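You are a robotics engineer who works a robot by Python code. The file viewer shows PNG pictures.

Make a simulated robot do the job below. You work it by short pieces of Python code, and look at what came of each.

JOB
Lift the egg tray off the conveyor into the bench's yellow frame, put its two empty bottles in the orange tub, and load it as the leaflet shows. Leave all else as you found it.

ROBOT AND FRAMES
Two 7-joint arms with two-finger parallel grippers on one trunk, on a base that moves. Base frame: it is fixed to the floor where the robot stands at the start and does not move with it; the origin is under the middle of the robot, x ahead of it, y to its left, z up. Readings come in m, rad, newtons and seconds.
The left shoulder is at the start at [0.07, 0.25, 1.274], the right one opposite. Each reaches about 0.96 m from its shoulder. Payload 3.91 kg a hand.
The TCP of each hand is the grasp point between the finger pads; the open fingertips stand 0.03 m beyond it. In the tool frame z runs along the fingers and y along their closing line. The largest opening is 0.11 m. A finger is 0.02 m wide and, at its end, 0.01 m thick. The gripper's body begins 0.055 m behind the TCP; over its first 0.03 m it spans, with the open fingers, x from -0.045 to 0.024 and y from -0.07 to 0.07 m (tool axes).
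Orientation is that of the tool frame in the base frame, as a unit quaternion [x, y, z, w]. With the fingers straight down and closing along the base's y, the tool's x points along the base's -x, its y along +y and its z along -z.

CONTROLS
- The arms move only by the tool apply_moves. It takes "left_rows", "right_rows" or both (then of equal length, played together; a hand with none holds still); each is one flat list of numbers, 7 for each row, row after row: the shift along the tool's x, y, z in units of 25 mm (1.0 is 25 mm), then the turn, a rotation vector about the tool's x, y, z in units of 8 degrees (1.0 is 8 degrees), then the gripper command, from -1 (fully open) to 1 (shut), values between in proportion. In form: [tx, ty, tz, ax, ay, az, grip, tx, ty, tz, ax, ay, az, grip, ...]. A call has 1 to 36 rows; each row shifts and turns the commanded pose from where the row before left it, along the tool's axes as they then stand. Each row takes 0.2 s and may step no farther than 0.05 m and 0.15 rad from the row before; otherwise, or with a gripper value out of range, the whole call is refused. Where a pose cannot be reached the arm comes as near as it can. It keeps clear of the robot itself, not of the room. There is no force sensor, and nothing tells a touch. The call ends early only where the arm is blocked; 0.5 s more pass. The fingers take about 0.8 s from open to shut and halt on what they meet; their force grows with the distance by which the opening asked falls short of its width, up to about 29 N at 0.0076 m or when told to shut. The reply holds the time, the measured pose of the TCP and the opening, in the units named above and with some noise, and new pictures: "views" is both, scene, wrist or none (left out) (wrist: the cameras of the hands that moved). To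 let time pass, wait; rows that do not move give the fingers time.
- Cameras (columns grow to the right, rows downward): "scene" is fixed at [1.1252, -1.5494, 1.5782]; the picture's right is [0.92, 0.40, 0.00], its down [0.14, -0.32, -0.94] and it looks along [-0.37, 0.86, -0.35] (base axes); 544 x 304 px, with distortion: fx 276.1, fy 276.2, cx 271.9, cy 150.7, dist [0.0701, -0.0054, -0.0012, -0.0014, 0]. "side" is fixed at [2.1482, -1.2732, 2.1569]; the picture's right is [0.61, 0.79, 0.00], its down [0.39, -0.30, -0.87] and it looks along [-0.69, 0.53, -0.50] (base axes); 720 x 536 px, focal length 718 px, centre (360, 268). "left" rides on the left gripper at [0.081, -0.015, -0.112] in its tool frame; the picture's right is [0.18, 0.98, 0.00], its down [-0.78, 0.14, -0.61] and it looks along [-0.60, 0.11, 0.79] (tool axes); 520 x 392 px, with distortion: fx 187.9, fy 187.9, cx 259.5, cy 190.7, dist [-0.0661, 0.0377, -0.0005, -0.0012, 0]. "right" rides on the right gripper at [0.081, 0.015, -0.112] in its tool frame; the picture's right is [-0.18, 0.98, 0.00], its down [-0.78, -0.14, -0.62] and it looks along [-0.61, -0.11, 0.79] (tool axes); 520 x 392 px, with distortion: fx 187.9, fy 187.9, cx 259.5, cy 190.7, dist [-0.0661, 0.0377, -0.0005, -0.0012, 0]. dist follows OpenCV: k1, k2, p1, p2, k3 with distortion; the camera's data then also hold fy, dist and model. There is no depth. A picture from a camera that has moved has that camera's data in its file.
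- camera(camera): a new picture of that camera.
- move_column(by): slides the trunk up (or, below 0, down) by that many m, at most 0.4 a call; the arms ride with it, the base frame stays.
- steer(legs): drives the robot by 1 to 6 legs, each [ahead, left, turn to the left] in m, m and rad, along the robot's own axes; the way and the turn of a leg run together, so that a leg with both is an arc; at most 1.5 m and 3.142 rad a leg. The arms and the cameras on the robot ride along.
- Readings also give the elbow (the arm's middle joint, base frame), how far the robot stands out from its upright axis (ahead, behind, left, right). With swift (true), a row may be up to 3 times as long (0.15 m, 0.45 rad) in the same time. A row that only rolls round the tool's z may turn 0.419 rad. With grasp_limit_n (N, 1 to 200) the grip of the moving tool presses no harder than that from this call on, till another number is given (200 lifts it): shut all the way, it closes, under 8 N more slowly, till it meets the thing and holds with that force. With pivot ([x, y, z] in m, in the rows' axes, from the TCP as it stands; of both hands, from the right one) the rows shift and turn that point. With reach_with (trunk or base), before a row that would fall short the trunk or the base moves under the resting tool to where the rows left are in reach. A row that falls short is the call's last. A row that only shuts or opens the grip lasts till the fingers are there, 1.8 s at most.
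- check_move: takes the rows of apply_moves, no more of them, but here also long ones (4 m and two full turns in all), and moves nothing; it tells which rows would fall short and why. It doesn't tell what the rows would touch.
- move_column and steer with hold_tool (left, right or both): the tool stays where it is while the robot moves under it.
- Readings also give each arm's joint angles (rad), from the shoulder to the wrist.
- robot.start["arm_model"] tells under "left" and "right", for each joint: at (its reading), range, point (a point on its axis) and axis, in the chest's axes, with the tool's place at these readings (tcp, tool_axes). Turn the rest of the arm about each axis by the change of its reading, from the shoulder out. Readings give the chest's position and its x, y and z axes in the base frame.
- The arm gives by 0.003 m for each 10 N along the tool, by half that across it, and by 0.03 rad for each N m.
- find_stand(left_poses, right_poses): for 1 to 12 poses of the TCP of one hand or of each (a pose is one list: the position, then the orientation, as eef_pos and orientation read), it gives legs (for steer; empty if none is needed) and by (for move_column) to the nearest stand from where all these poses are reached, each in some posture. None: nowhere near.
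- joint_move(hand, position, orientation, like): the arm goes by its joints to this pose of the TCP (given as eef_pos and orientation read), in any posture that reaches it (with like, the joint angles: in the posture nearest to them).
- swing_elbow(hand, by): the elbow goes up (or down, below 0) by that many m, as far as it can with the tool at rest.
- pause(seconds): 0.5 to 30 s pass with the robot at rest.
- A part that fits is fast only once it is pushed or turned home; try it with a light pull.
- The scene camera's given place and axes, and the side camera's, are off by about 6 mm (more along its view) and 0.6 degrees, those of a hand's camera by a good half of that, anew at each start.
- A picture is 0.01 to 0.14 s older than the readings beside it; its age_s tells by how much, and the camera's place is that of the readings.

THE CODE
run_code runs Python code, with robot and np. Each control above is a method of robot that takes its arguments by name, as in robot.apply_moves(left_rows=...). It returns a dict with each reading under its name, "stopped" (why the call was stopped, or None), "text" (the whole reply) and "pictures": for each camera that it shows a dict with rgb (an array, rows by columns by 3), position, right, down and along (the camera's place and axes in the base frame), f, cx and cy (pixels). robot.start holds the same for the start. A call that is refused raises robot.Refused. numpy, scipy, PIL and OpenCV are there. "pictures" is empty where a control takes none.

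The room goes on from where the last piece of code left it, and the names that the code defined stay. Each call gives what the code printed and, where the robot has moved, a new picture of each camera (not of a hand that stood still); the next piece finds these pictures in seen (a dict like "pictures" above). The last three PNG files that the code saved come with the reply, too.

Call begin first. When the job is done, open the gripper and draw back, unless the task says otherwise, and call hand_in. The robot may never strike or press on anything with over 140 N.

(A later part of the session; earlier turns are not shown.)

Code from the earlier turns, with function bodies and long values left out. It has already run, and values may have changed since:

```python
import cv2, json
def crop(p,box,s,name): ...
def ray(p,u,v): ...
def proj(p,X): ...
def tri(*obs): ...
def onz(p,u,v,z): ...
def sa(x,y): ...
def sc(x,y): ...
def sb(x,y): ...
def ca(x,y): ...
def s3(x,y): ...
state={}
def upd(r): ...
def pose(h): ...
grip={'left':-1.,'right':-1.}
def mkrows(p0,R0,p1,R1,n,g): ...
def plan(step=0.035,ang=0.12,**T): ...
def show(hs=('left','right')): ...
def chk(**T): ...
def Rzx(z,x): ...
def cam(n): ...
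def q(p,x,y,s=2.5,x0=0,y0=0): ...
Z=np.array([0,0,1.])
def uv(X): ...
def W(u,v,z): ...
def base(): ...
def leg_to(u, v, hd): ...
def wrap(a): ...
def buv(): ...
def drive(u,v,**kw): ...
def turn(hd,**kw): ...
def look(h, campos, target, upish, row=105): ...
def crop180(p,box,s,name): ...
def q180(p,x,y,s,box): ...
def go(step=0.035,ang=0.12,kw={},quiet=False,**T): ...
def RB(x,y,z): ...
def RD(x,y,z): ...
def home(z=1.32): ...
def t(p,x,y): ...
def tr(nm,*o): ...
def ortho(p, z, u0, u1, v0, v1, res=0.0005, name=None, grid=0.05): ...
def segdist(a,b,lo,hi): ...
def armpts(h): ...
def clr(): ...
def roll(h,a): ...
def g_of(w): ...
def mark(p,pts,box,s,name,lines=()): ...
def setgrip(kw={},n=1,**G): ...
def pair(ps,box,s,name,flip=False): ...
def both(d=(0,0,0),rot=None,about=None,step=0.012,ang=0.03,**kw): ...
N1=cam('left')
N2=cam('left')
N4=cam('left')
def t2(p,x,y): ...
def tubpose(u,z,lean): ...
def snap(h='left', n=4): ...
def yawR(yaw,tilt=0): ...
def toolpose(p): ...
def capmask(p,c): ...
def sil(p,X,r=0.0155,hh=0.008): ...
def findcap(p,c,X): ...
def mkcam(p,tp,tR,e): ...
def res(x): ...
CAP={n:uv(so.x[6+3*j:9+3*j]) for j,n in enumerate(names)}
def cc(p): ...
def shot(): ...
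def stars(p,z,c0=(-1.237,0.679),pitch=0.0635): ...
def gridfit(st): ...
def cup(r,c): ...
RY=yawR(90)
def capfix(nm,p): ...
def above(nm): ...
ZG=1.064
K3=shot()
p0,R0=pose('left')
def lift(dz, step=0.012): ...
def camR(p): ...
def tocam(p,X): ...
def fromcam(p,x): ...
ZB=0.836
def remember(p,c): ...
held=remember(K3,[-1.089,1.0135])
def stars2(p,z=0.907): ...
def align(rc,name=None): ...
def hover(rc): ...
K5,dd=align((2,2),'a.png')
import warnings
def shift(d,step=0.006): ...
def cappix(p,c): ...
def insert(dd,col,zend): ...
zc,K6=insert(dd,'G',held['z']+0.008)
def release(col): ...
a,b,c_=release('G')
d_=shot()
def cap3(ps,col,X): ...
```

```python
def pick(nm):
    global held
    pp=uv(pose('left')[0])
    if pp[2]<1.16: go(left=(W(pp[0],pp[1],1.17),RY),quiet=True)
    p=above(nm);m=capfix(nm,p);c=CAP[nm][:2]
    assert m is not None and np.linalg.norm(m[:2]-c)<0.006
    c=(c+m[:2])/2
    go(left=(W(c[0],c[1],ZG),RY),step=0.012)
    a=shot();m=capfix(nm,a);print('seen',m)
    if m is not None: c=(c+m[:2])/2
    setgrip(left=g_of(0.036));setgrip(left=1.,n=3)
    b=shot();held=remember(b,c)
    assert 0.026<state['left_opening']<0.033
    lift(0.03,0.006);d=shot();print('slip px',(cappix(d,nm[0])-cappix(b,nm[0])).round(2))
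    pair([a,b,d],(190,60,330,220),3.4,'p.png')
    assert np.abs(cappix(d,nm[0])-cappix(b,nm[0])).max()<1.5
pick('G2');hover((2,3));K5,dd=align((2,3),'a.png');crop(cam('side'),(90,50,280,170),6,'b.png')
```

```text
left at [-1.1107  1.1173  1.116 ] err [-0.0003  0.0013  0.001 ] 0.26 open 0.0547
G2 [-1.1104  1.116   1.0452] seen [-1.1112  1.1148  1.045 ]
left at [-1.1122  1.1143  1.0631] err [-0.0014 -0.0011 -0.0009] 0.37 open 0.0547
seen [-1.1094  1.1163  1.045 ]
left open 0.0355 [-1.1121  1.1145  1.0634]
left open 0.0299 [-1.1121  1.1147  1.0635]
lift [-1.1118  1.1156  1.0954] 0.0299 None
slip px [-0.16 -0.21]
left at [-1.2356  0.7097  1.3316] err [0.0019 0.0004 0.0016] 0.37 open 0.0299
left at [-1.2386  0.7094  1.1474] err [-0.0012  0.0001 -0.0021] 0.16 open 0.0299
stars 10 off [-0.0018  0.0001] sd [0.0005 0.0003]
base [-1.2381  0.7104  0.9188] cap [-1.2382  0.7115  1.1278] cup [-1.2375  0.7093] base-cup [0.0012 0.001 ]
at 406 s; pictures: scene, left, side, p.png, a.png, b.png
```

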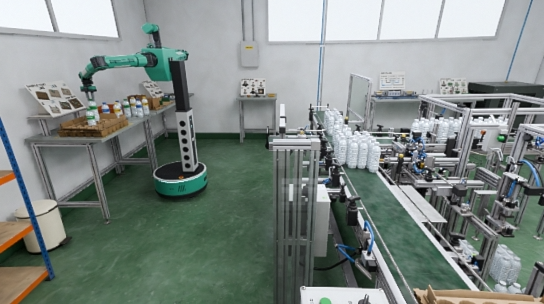

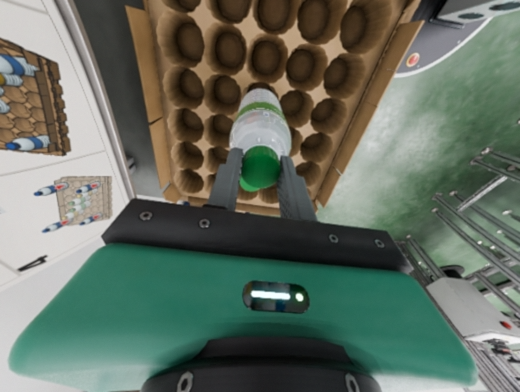

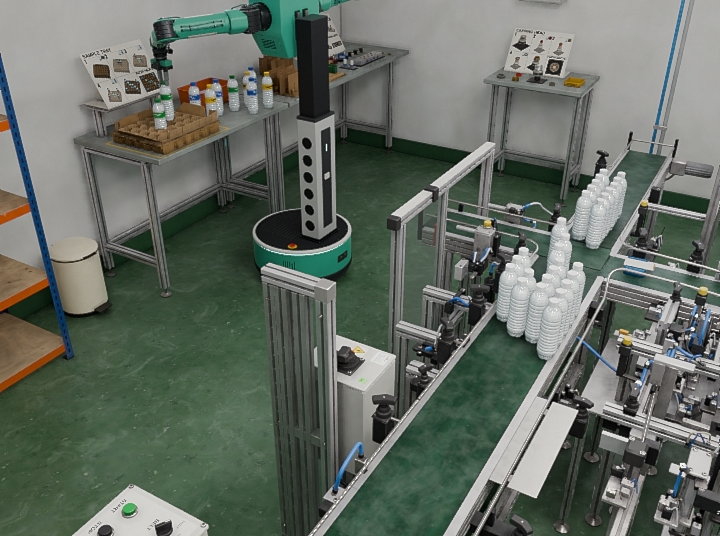

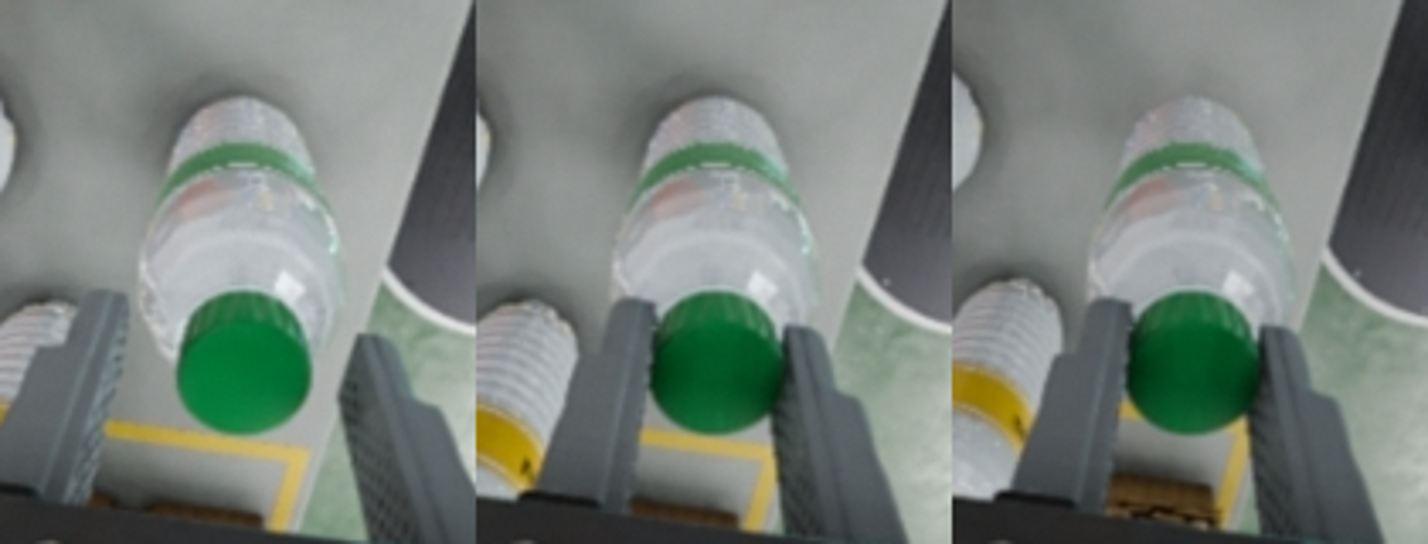

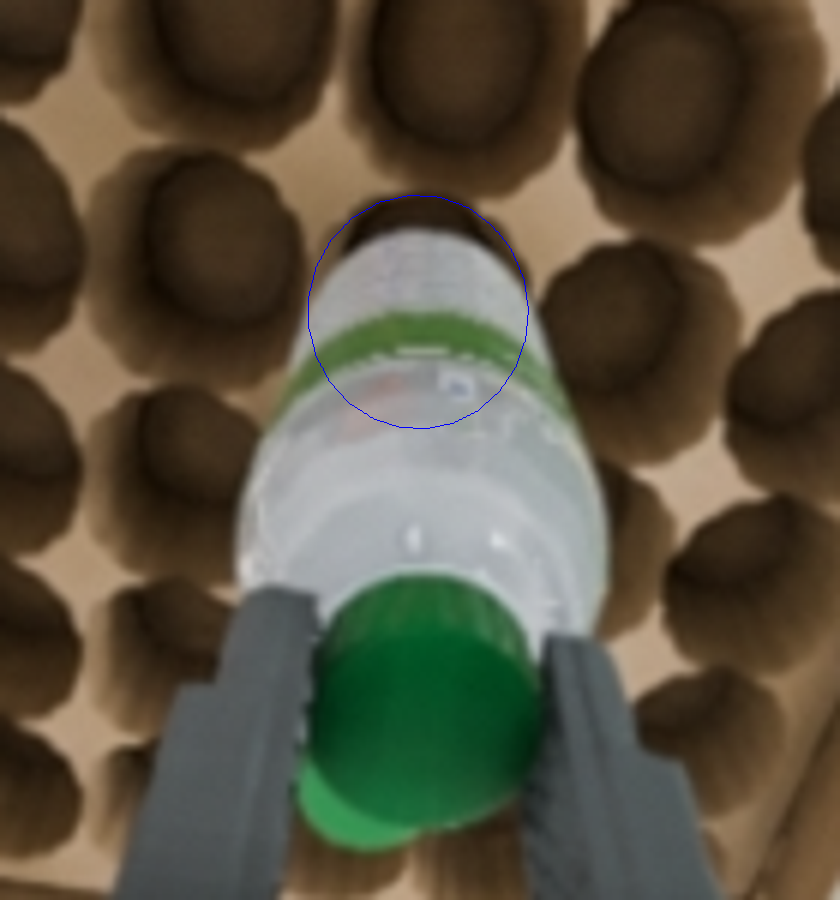

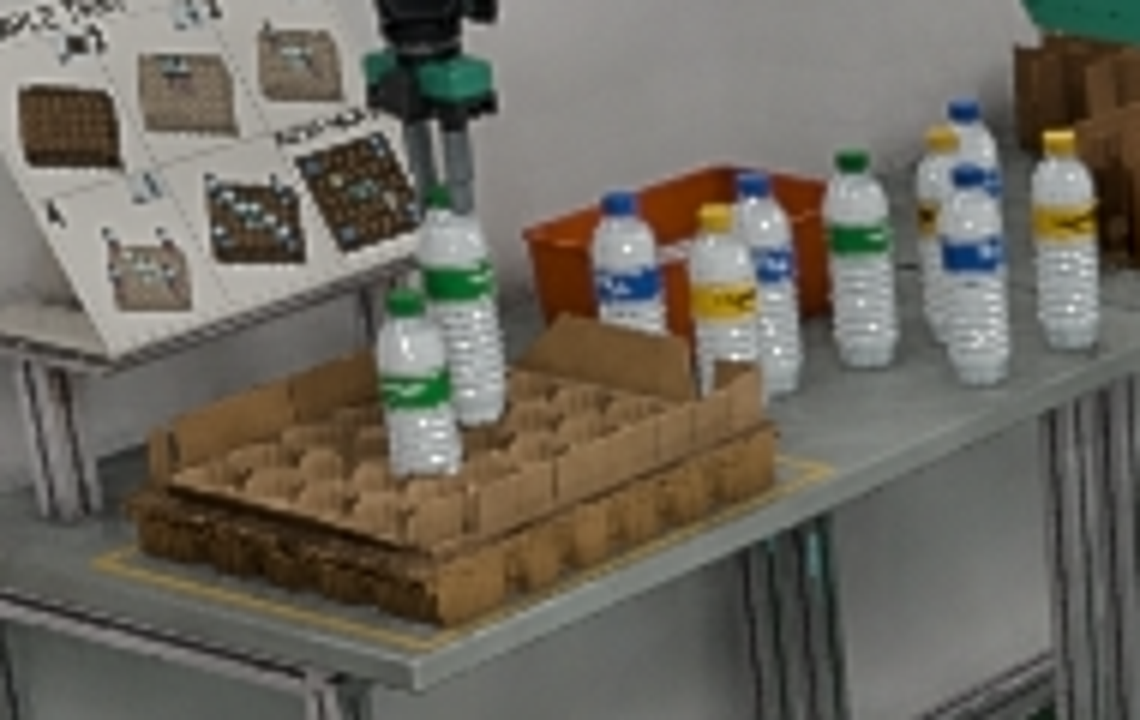

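```python
def cappix(p,c):
    m=capmask(p,c).astype(np.uint8);m[:138]=0;m[168:]=0;m[:,:236]=0;m[:,286:]=0
    M=cv2.moments(m);return np.array([M['m10'],M['m01']])/M['m00']
dd[1]*=0.3
zc,K6=insert(dd,'G',held['z']+0.005)
assert zc<held['z']+0.006
def finish(col,rc):
    a,b,c_=release(col);pair([a,b,c_],(190,60,330,220),3.4,'a.png')
    c=cup(*rc);go(left=(W(c[0],c[1]-0.07,1.16),RY),quiet=True);d_=shot()
    print('seated',cap3([b,c_,d_],col,W(*c,1.050)),'cup',c.round(4))
finish('G',(2,3))
```

```text
z 1.1235 at [-1.2389  0.7108  1.1245] lag 0.001 cap px [-0.25  0.06] 0.0299
z 1.0985 at [-1.2401  0.7093  1.0983] lag -0.0002 cap px [-0.09  0.11] 0.0299
z 1.0795 at [-1.2386  0.7103  1.0804] lag 0.0009 cap px [-0.19  0.05] 0.0299
z 1.0685 at [-1.241   0.7085  1.07  ] lag 0.0015 cap px [0.   0.11] 0.0299
left open 0.0326 [-1.2392  0.7098  1.0687]
left open 0.0498 [-1.2396  0.7098  1.0687]
cap px move [1.01 1.25]
seated (array([-1.2391,  0.7086,  1.0514]), [0.0008, 0.0001, 0.0008]) cup [-1.2375  0.7093]
at 416 s; pictures: scene, left, side, a.png
```

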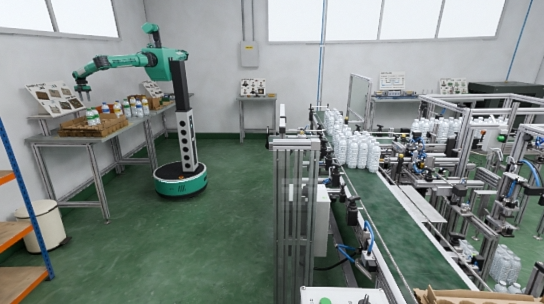

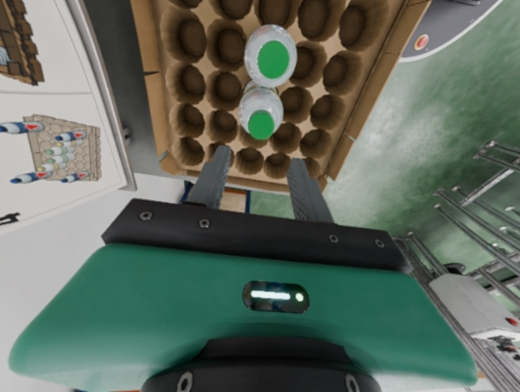

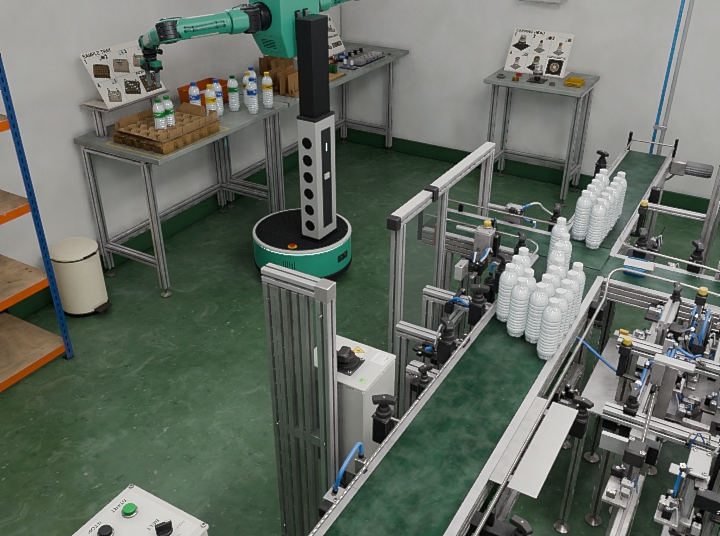

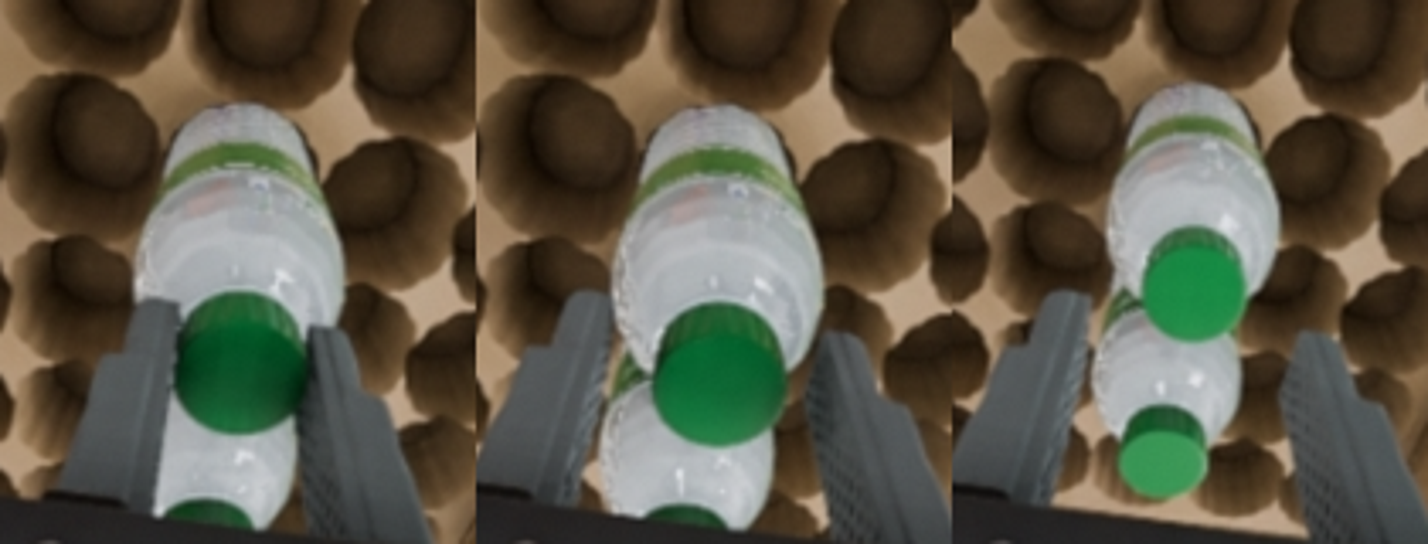

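```python
pick('Y1');hover((3,1));K5,dd=align((3,1),'a.png');show(['left']);crop(cam('side'),(90,50,280,170),6,'b.png')
```

```text
left at [-1.1961  0.9989  1.115 ] err [-0.0011 -0.0012  0.    ] 0.36 open 0.0548
Y1 [-1.195   1.0001  1.0451] seen [-1.1964  0.9989  1.045 ]
left at [-1.1947  1.0001  1.0636] err [ 0.001   0.0006 -0.0004] 0.43 open 0.0548
seen [-1.1952  0.9993  1.045 ]
left open 0.0355 [-1.1947  1.0003  1.0637]
left open 0.0298 [-1.1952  0.9999  1.0638]
lift [-1.1946  0.9978  1.0934] 0.0299 None
slip px [-0.49  0.07]
left at [-1.2975  0.5802  1.3301] err [ 0.0028 -0.001   0.0001] 0.16 open 0.0299
left at [-1.2998  0.5803  1.1485] err [ 0.0005 -0.0009 -0.0013] 0.4 open 0.0299
stars 6 off [-0.001  -0.0012] sd [0.0006 0.0006]
base [-1.3015  0.5812  0.922 ] cap [-1.3002  0.5812  1.131 ] cup [-1.3003  0.5812] base-cup [-0.0003  0.0012]
left [-1.4218, 0.0685, 1.1485] [0.562, 0.827, 0.002, -0.001] open 0.0299 elb [-1.0656, 0.1162, 1.4534] q [1.477, 1.075, -1.792, 1.358, -1.548, 1.262, -1.258]
base [-1.0142, 0.7653, -2.797] chest [-1.013, 0.7622, 1.4759] out [0.681, 0.29, 0.665, 0.724] t 436.7
at 437 s; pictures: scene, left, side, p.png, a.png, b.png
```

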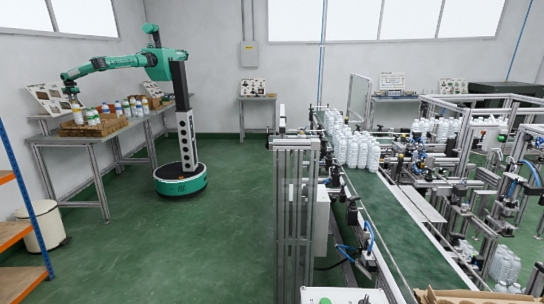

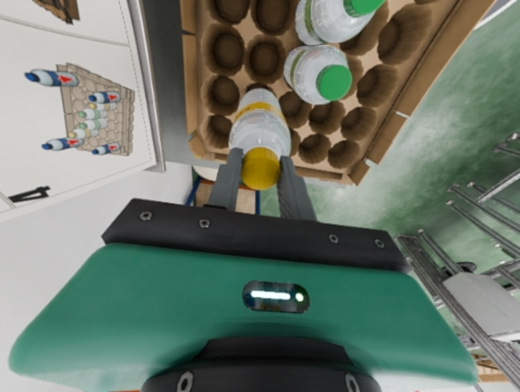

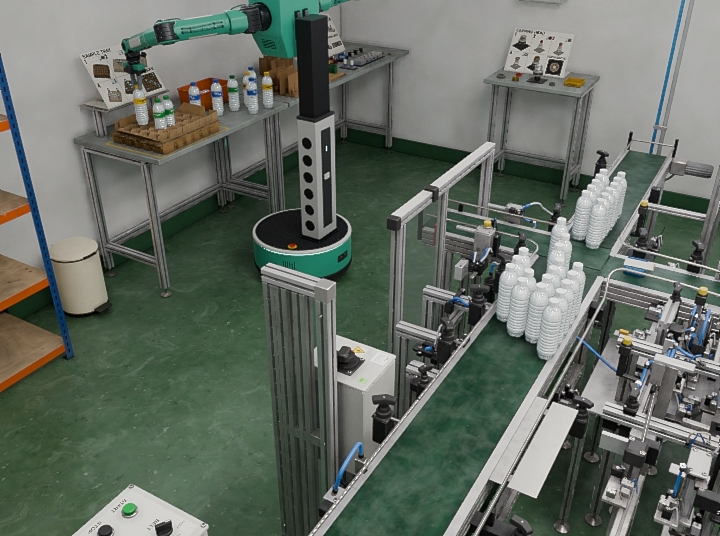

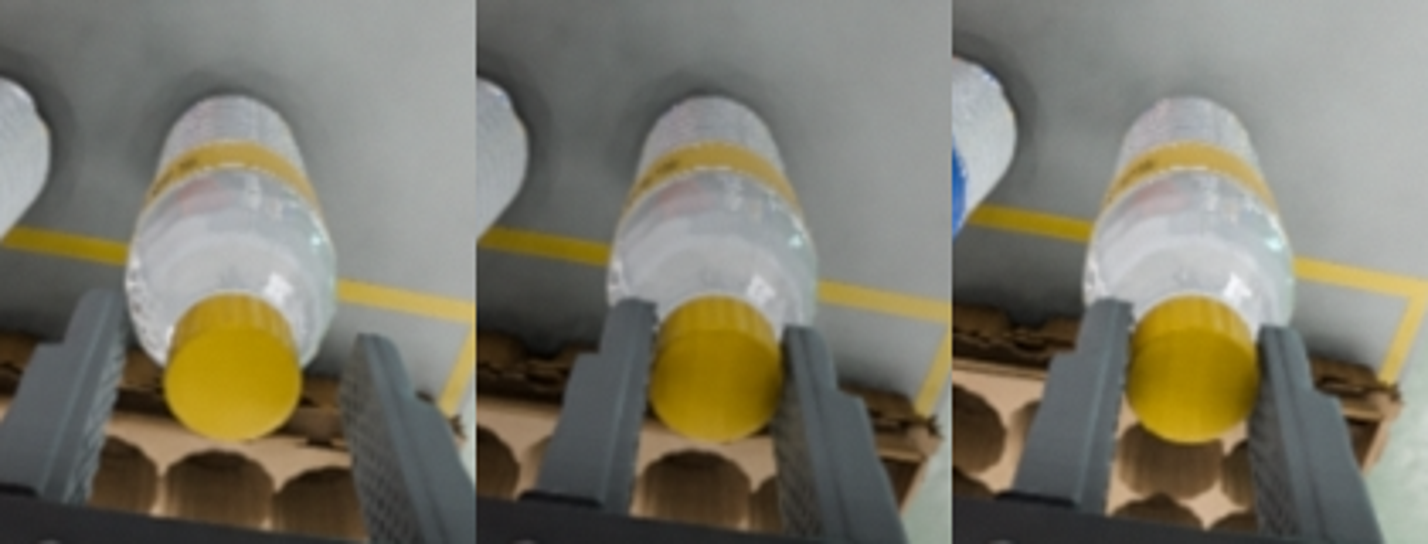

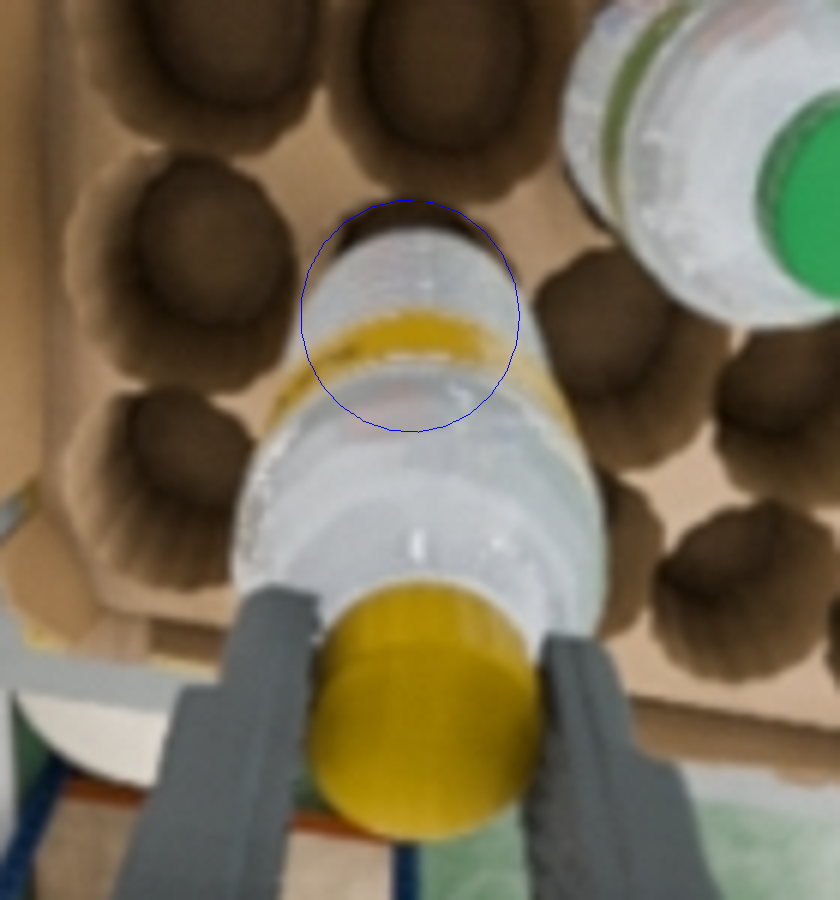

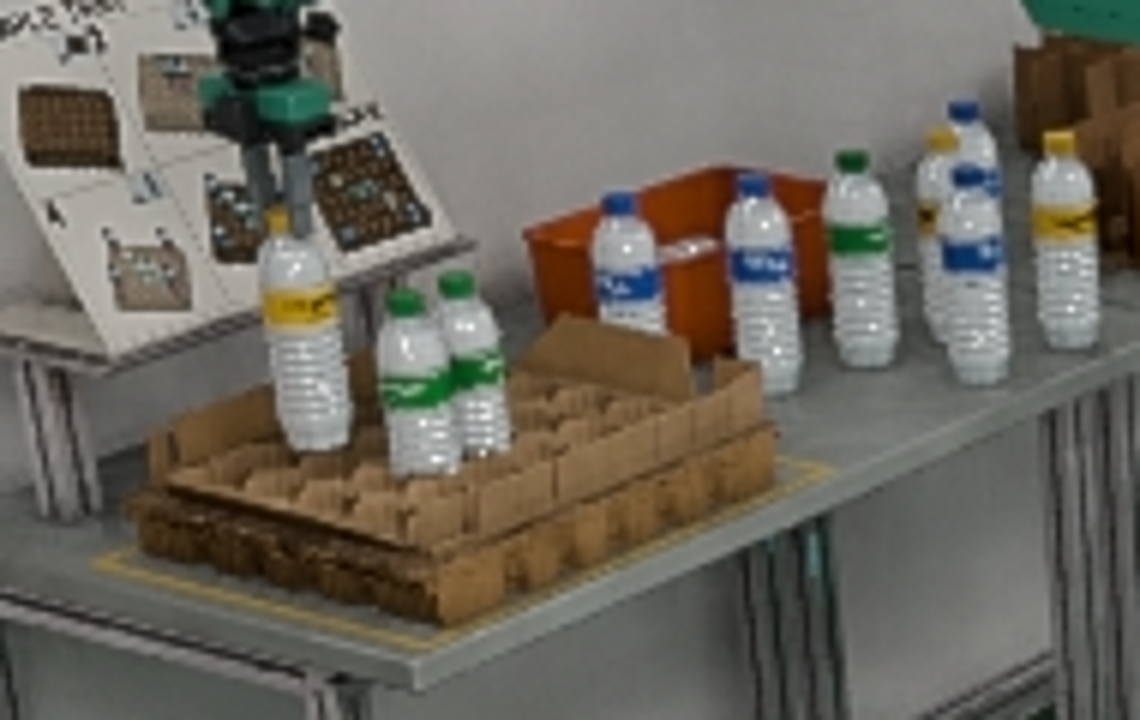

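```python
b1=remember(K3,[-1.089,1.0135])['base'];print(b1,held['base'])
BASES=[b1,held['base'].copy()]
dd[0]-=0.0018
zc,K6=insert(dd,'Y',held['z']+0.005)
assert zc<held['z']+0.006
finish('Y',(3,1))
```

```text
[ 0.0015 -0.1444  0.3113] [-0.0027 -0.1449  0.3125]
z 1.1238 at [-1.3     0.5804  1.1254] lag 0.0016 cap px [-0.44  0.2 ] 0.0299
z 1.0988 at [-1.3015  0.58    1.0997] lag 0.0009 cap px [-0.09  0.04] 0.0299
z 1.0798 at [-1.3008  0.5807  1.0806] lag 0.0008 cap px [-0.07  0.17] 0.0299
z 1.0688 at [-1.3017  0.58    1.0704] lag 0.0016 cap px [-0.18  0.16] 0.0299
left open 0.0324 [-1.3009  0.5811  1.0697]
left open 0.0506 [-1.301   0.5812  1.0697]
cap px move [-2.33 -0.35]
seated (array([-1.301 ,  0.5809,  1.0516]), [0.0005, 0.0006, 0.0002]) cup [-1.3003  0.5812]
at 447 s; pictures: scene, left, side, a.png
```

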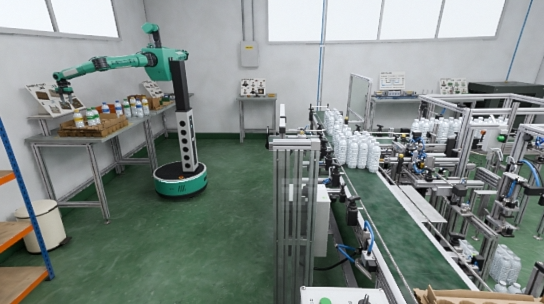

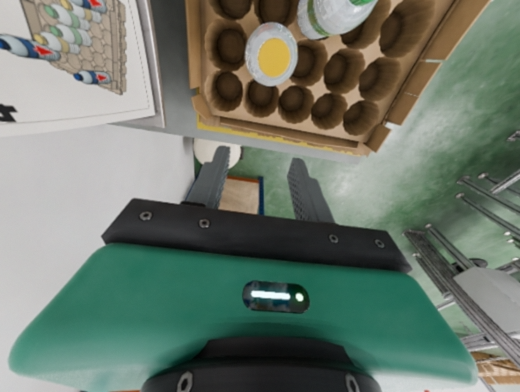

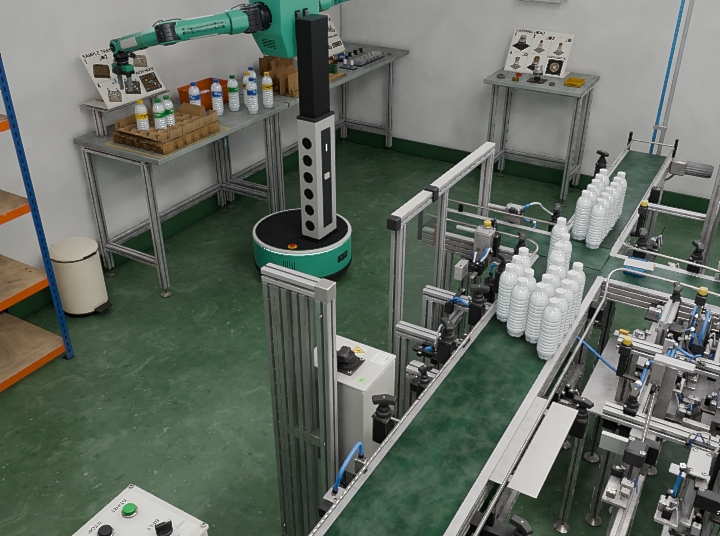

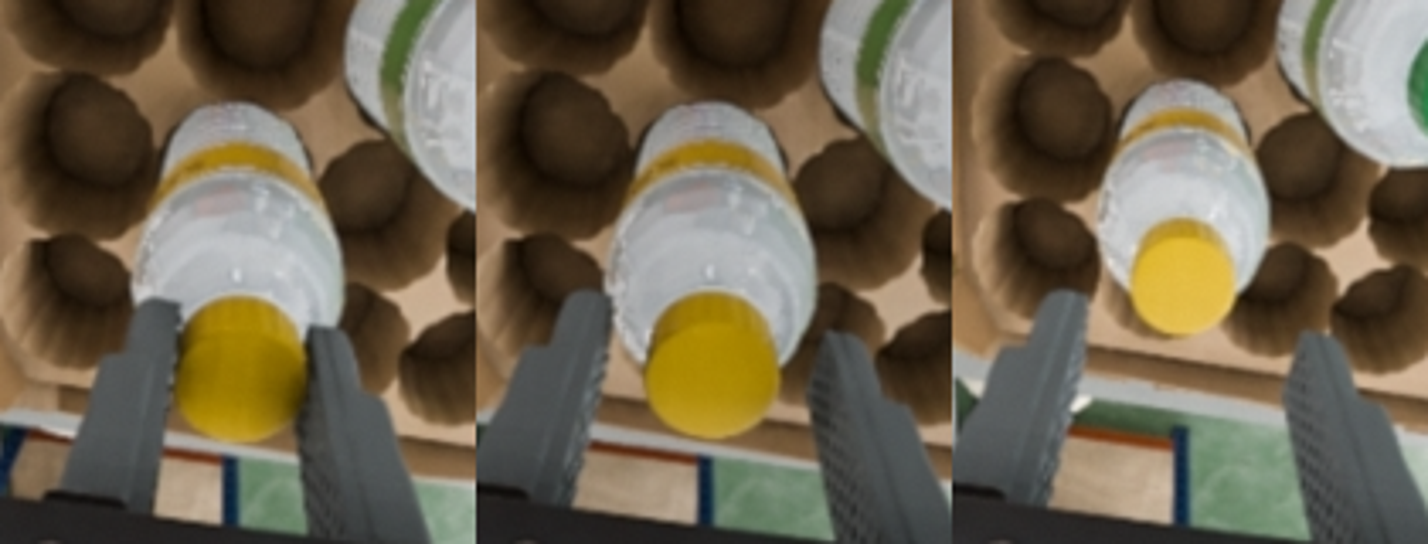

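```python
go(left=(W(-1.22,0.72,1.22),RY),quiet=True)
drive(-0.66,1.24)
pick('Y2');print(held['base']);held['base'][0]=0.001
hover((1,4));K5,dd=align((1,4),'a.png');show(['left']);crop(cam('side'),(90,50,280,170),6,'b.png')
```

```text
drive None [ -0.6531   1.2376 178.5583]
left at [-1.1897  1.3276  1.1176] err [0.0015 0.001  0.0026] 0.25 open 0.0544
Y2 [-1.1912  1.3266  1.045 ] seen [-1.1917  1.3255  1.045 ]
left at [-1.1932  1.3247  1.064 ] err [-0.0017 -0.0013  0.    ] 0.42 open 0.0544
seen [-1.1902  1.3253  1.045 ]
left open 0.0356 [-1.1933  1.3243  1.064 ]
left open 0.0294 [-1.1933  1.3245  1.0641]
lift [-1.193   1.3257  1.0931] 0.0294 None
slip px [ 0.01 -0.04]
[ 0.0025 -0.1436  0.3122]
left at [-1.1703  0.7741  1.3293] err [ 0.0038  0.0005 -0.0007] 0.22 open 0.0297
left at [-1.1737  0.7747  1.1504] err [0.0005 0.0011 0.0003] 0.22 open 0.0297
stars 6 off [-0.0012 -0.0009] sd [0.0004 0.0056]
base [-1.172   0.7738  0.9236] cap [-1.1709  0.7744  1.1326] cup [-1.1742  0.7736] base-cup [0.0034 0.0011]
left [-1.3749, 0.2954, 1.1504] [0.563, 0.826, -0.001, -0.001] open 0.0297 elb [-1.0167, 0.2562, 1.4491] q [1.354, 1.321, -1.672, 1.817, -1.705, 1.279, -1.025]
base [-1.0579, 0.9156, -2.793] chest [-1.0641, 0.9144, 1.4764] out [0.563, 0.29, 0.705, 0.724] t 473.3
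at 473 s; pictures: scene, right, left, side, p.png, a.png, b.png
```

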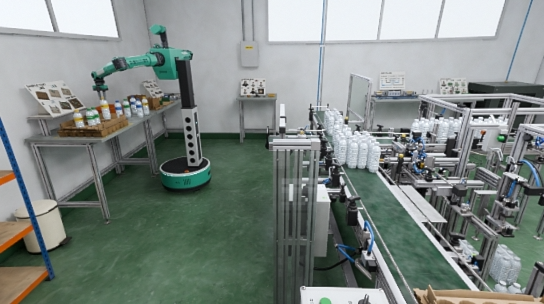

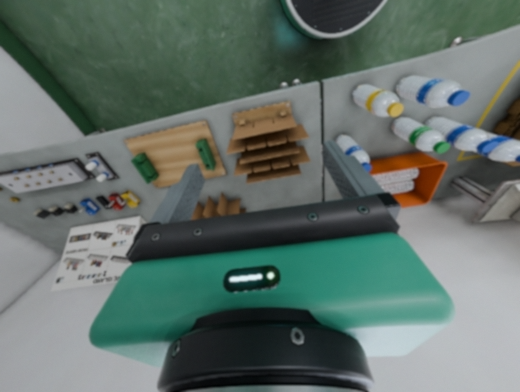

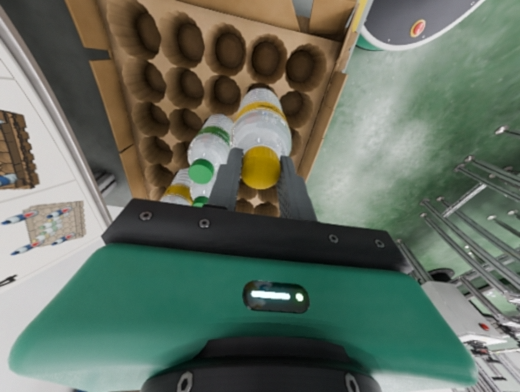

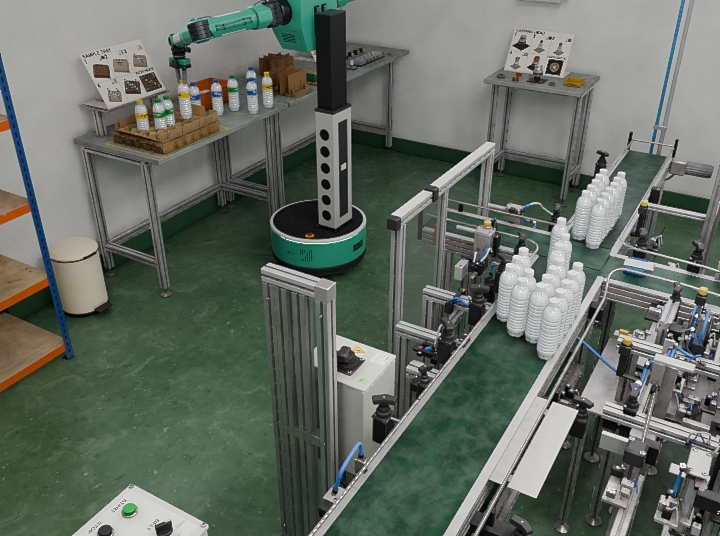

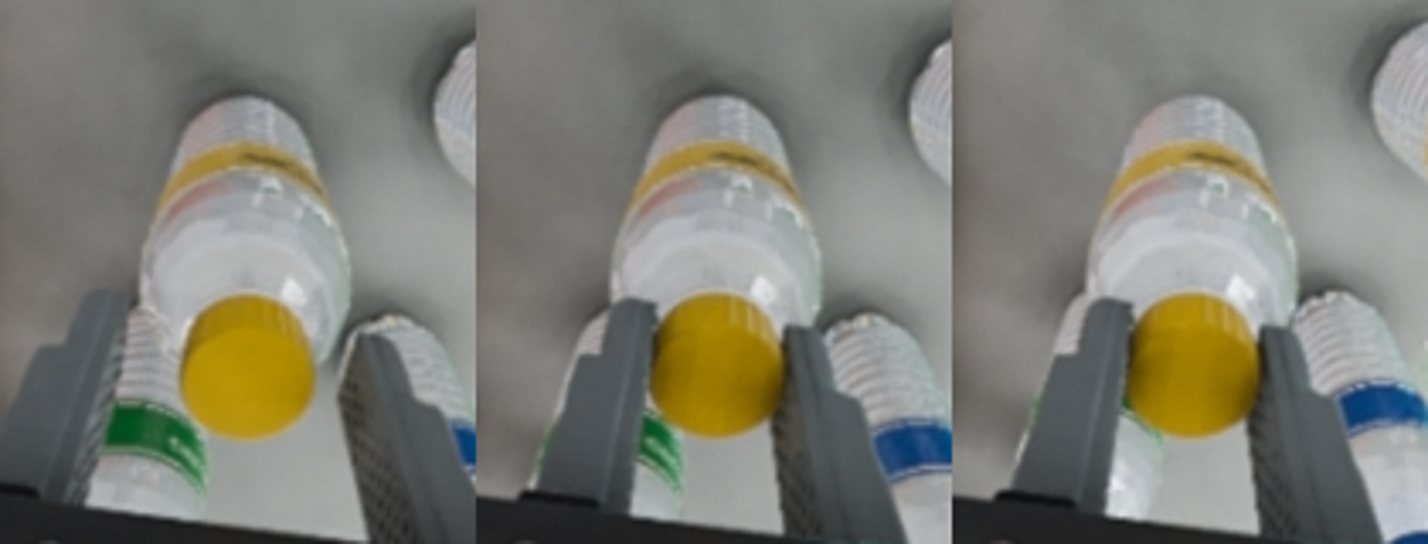

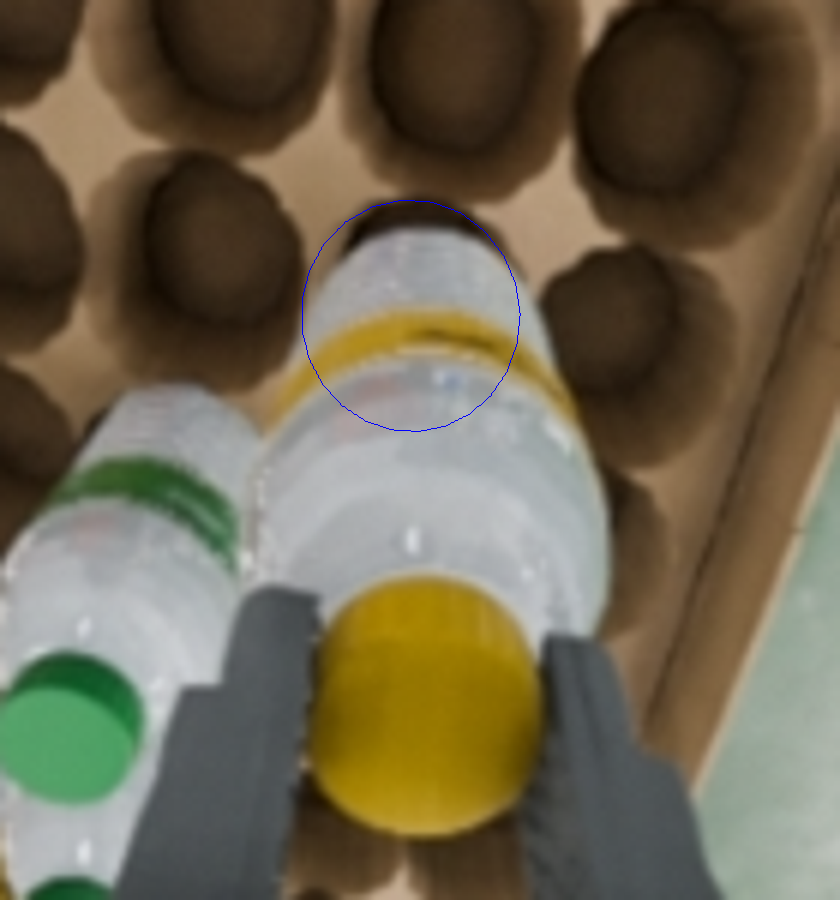

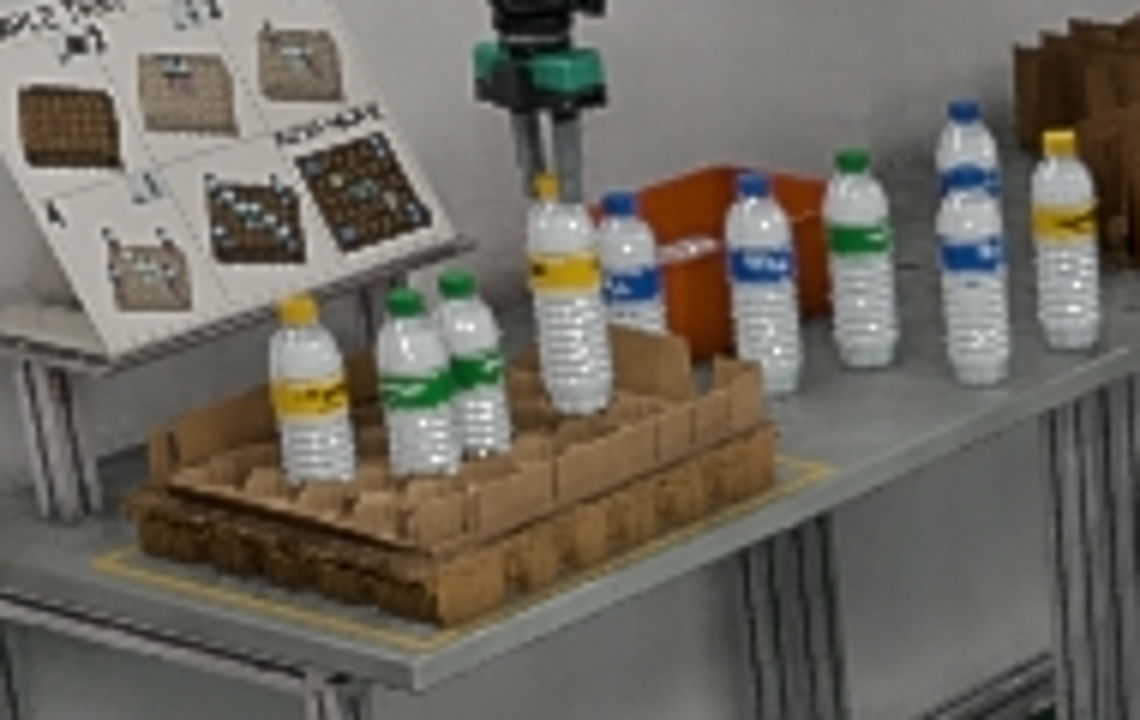

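```python
dd*=0.5
zc,K6=insert(dd,'Y',held['z']+0.005)
assert zc<held['z']+0.006
finish('Y',(1,4))
```

```text
z 1.1241 at [-1.1751  0.7732  1.1257] lag 0.0016 cap px [-0.    0.09] 0.0297
z 1.0991 at [-1.1763  0.7749  1.1015] lag 0.0024 cap px [0.05 0.16] 0.0297
z 1.0801 at [-1.1757  0.7745  1.0824] lag 0.0023 cap px [0.18 0.11] 0.0297
z 1.0691 at [-1.1766  0.7737  1.0714] lag 0.0023 cap px [0.15 0.12] 0.0297
left open 0.0326 [-1.1767  0.7738  1.0719]
left open 0.0506 [-1.1769  0.7736  1.0715]
cap px move [-0.4   0.53]
seated (array([-1.1753,  0.7752,  1.0527]), [0.0013, 0.0015, 0.0002]) cup [-1.1742  0.7736]
at 484 s; pictures: scene, left, side, a.png
```

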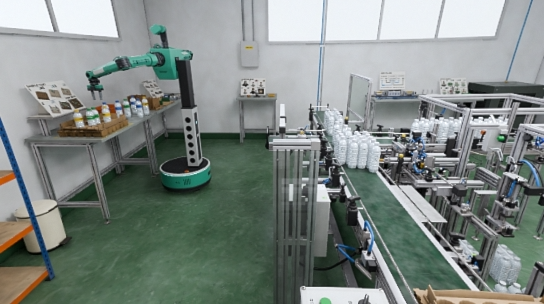

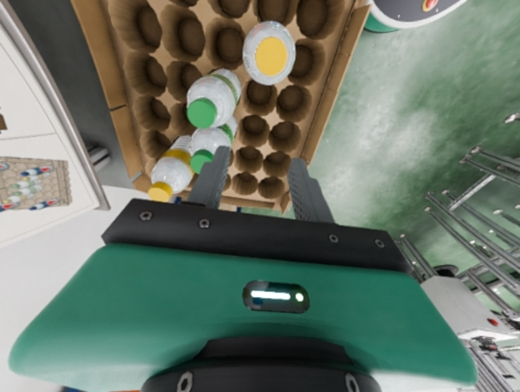

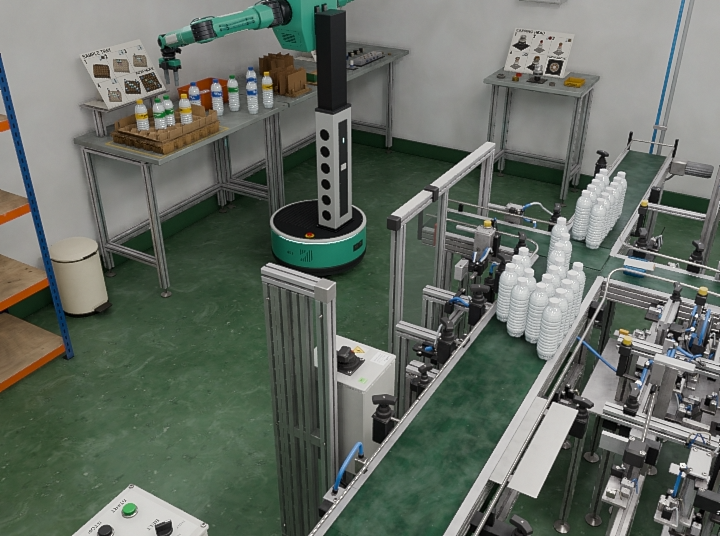

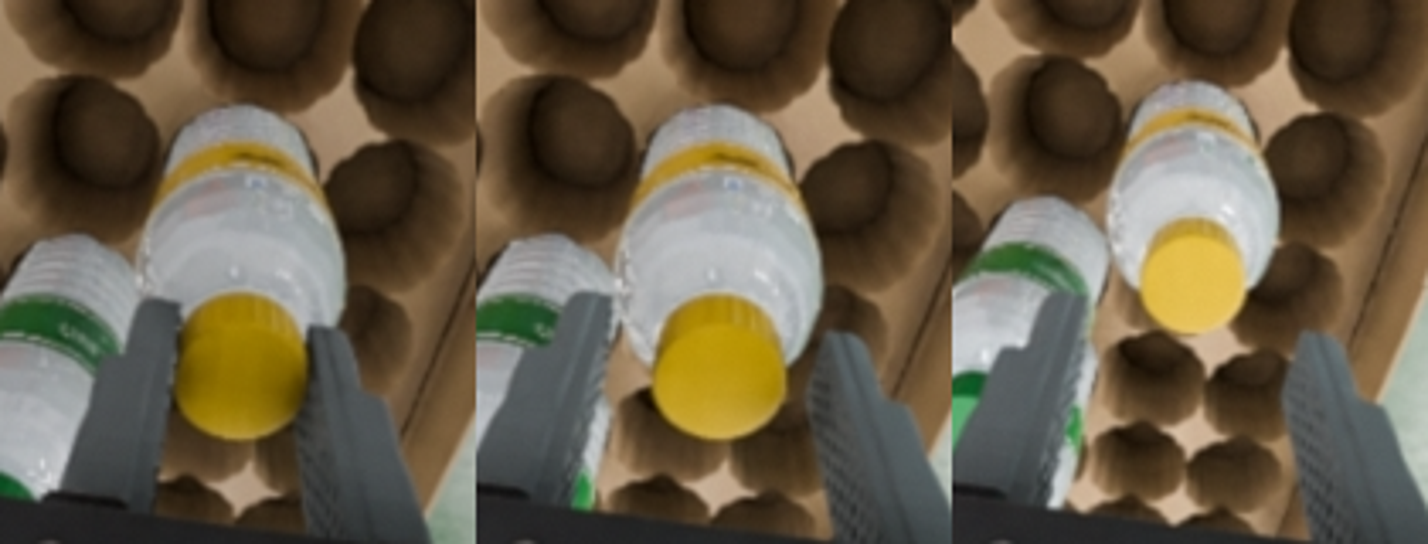

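```python
tr('leaflet shelf corner',t2(cc(N4),58,87),t(cc(N1),470,122),t(cc(N2),318,188))
go(left=(W(-1.20,0.90,1.22),RY),quiet=True)
drive(-0.71,1.0)
pick('B1');print(held['base']);held['base'][0]=0.0005
hover((4,0));K5,dd=align((4,0),'a.png');show(['left']);crop(cam('side'),(90,50,280,170),6,'b.png')
```

```text
leaflet shelf corner [-1.4202  0.5042  1.0246] [0.0035, 0.0099, 0.0124]
drive None [ -0.7088   0.9962 178.7302]
left at [-1.3059  0.9911  1.1166] err [-0.0005 -0.0008  0.0016] 0.36 open 0.0544
B1 [-1.3054  0.9919  1.045 ] seen [-1.3072  0.9891  1.045 ]
left at [-1.3071  0.9911  1.0628] err [-0.0008  0.0006 -0.0012] 0.16 open 0.0544
seen [-1.3055  0.9913  1.045 ]
left open 0.0354 [-1.3071  0.9912  1.0627]
left open 0.0298 [-1.3065  0.9914  1.063 ]
lift [-1.3085  0.9907  1.0929] 0.0298 None
slip px [-0.12  0.01]
[-0.0006 -0.1457  0.3129]
left at [-1.3627  0.5186  1.3277] err [ 0.0009  0.0017 -0.0023] 0.17 open 0.0298
left at [-1.3625  0.5156  1.1491] err [ 0.0011 -0.0013  0.0001] 0.26 open 0.0298
stars 3 off [-0.0023 -0.0005] sd [0.0001 0.0002]
base [-1.3646  0.5148  0.9199] cap [-1.3649  0.5141  1.1289] cup [-1.3636  0.5169] base-cup [ 0.0013 -0.0016]
left [-1.4567, -0.0145, 1.1491] [0.564, 0.826, -0.002, -0.001] open 0.0298 elb [-1.0946, 0.0267, 1.4179] q [1.295, 1.033, -1.515, 1.321, -1.667, 1.353, -1.255]
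base [-1.0223, 0.6709, -2.792] chest [-1.0302, 0.6695, 1.4794] out [0.697, 0.29, 0.653, 0.724] t 508.4
at 508 s; pictures: scene, right, left, side, p.png, a.png, b.png
```

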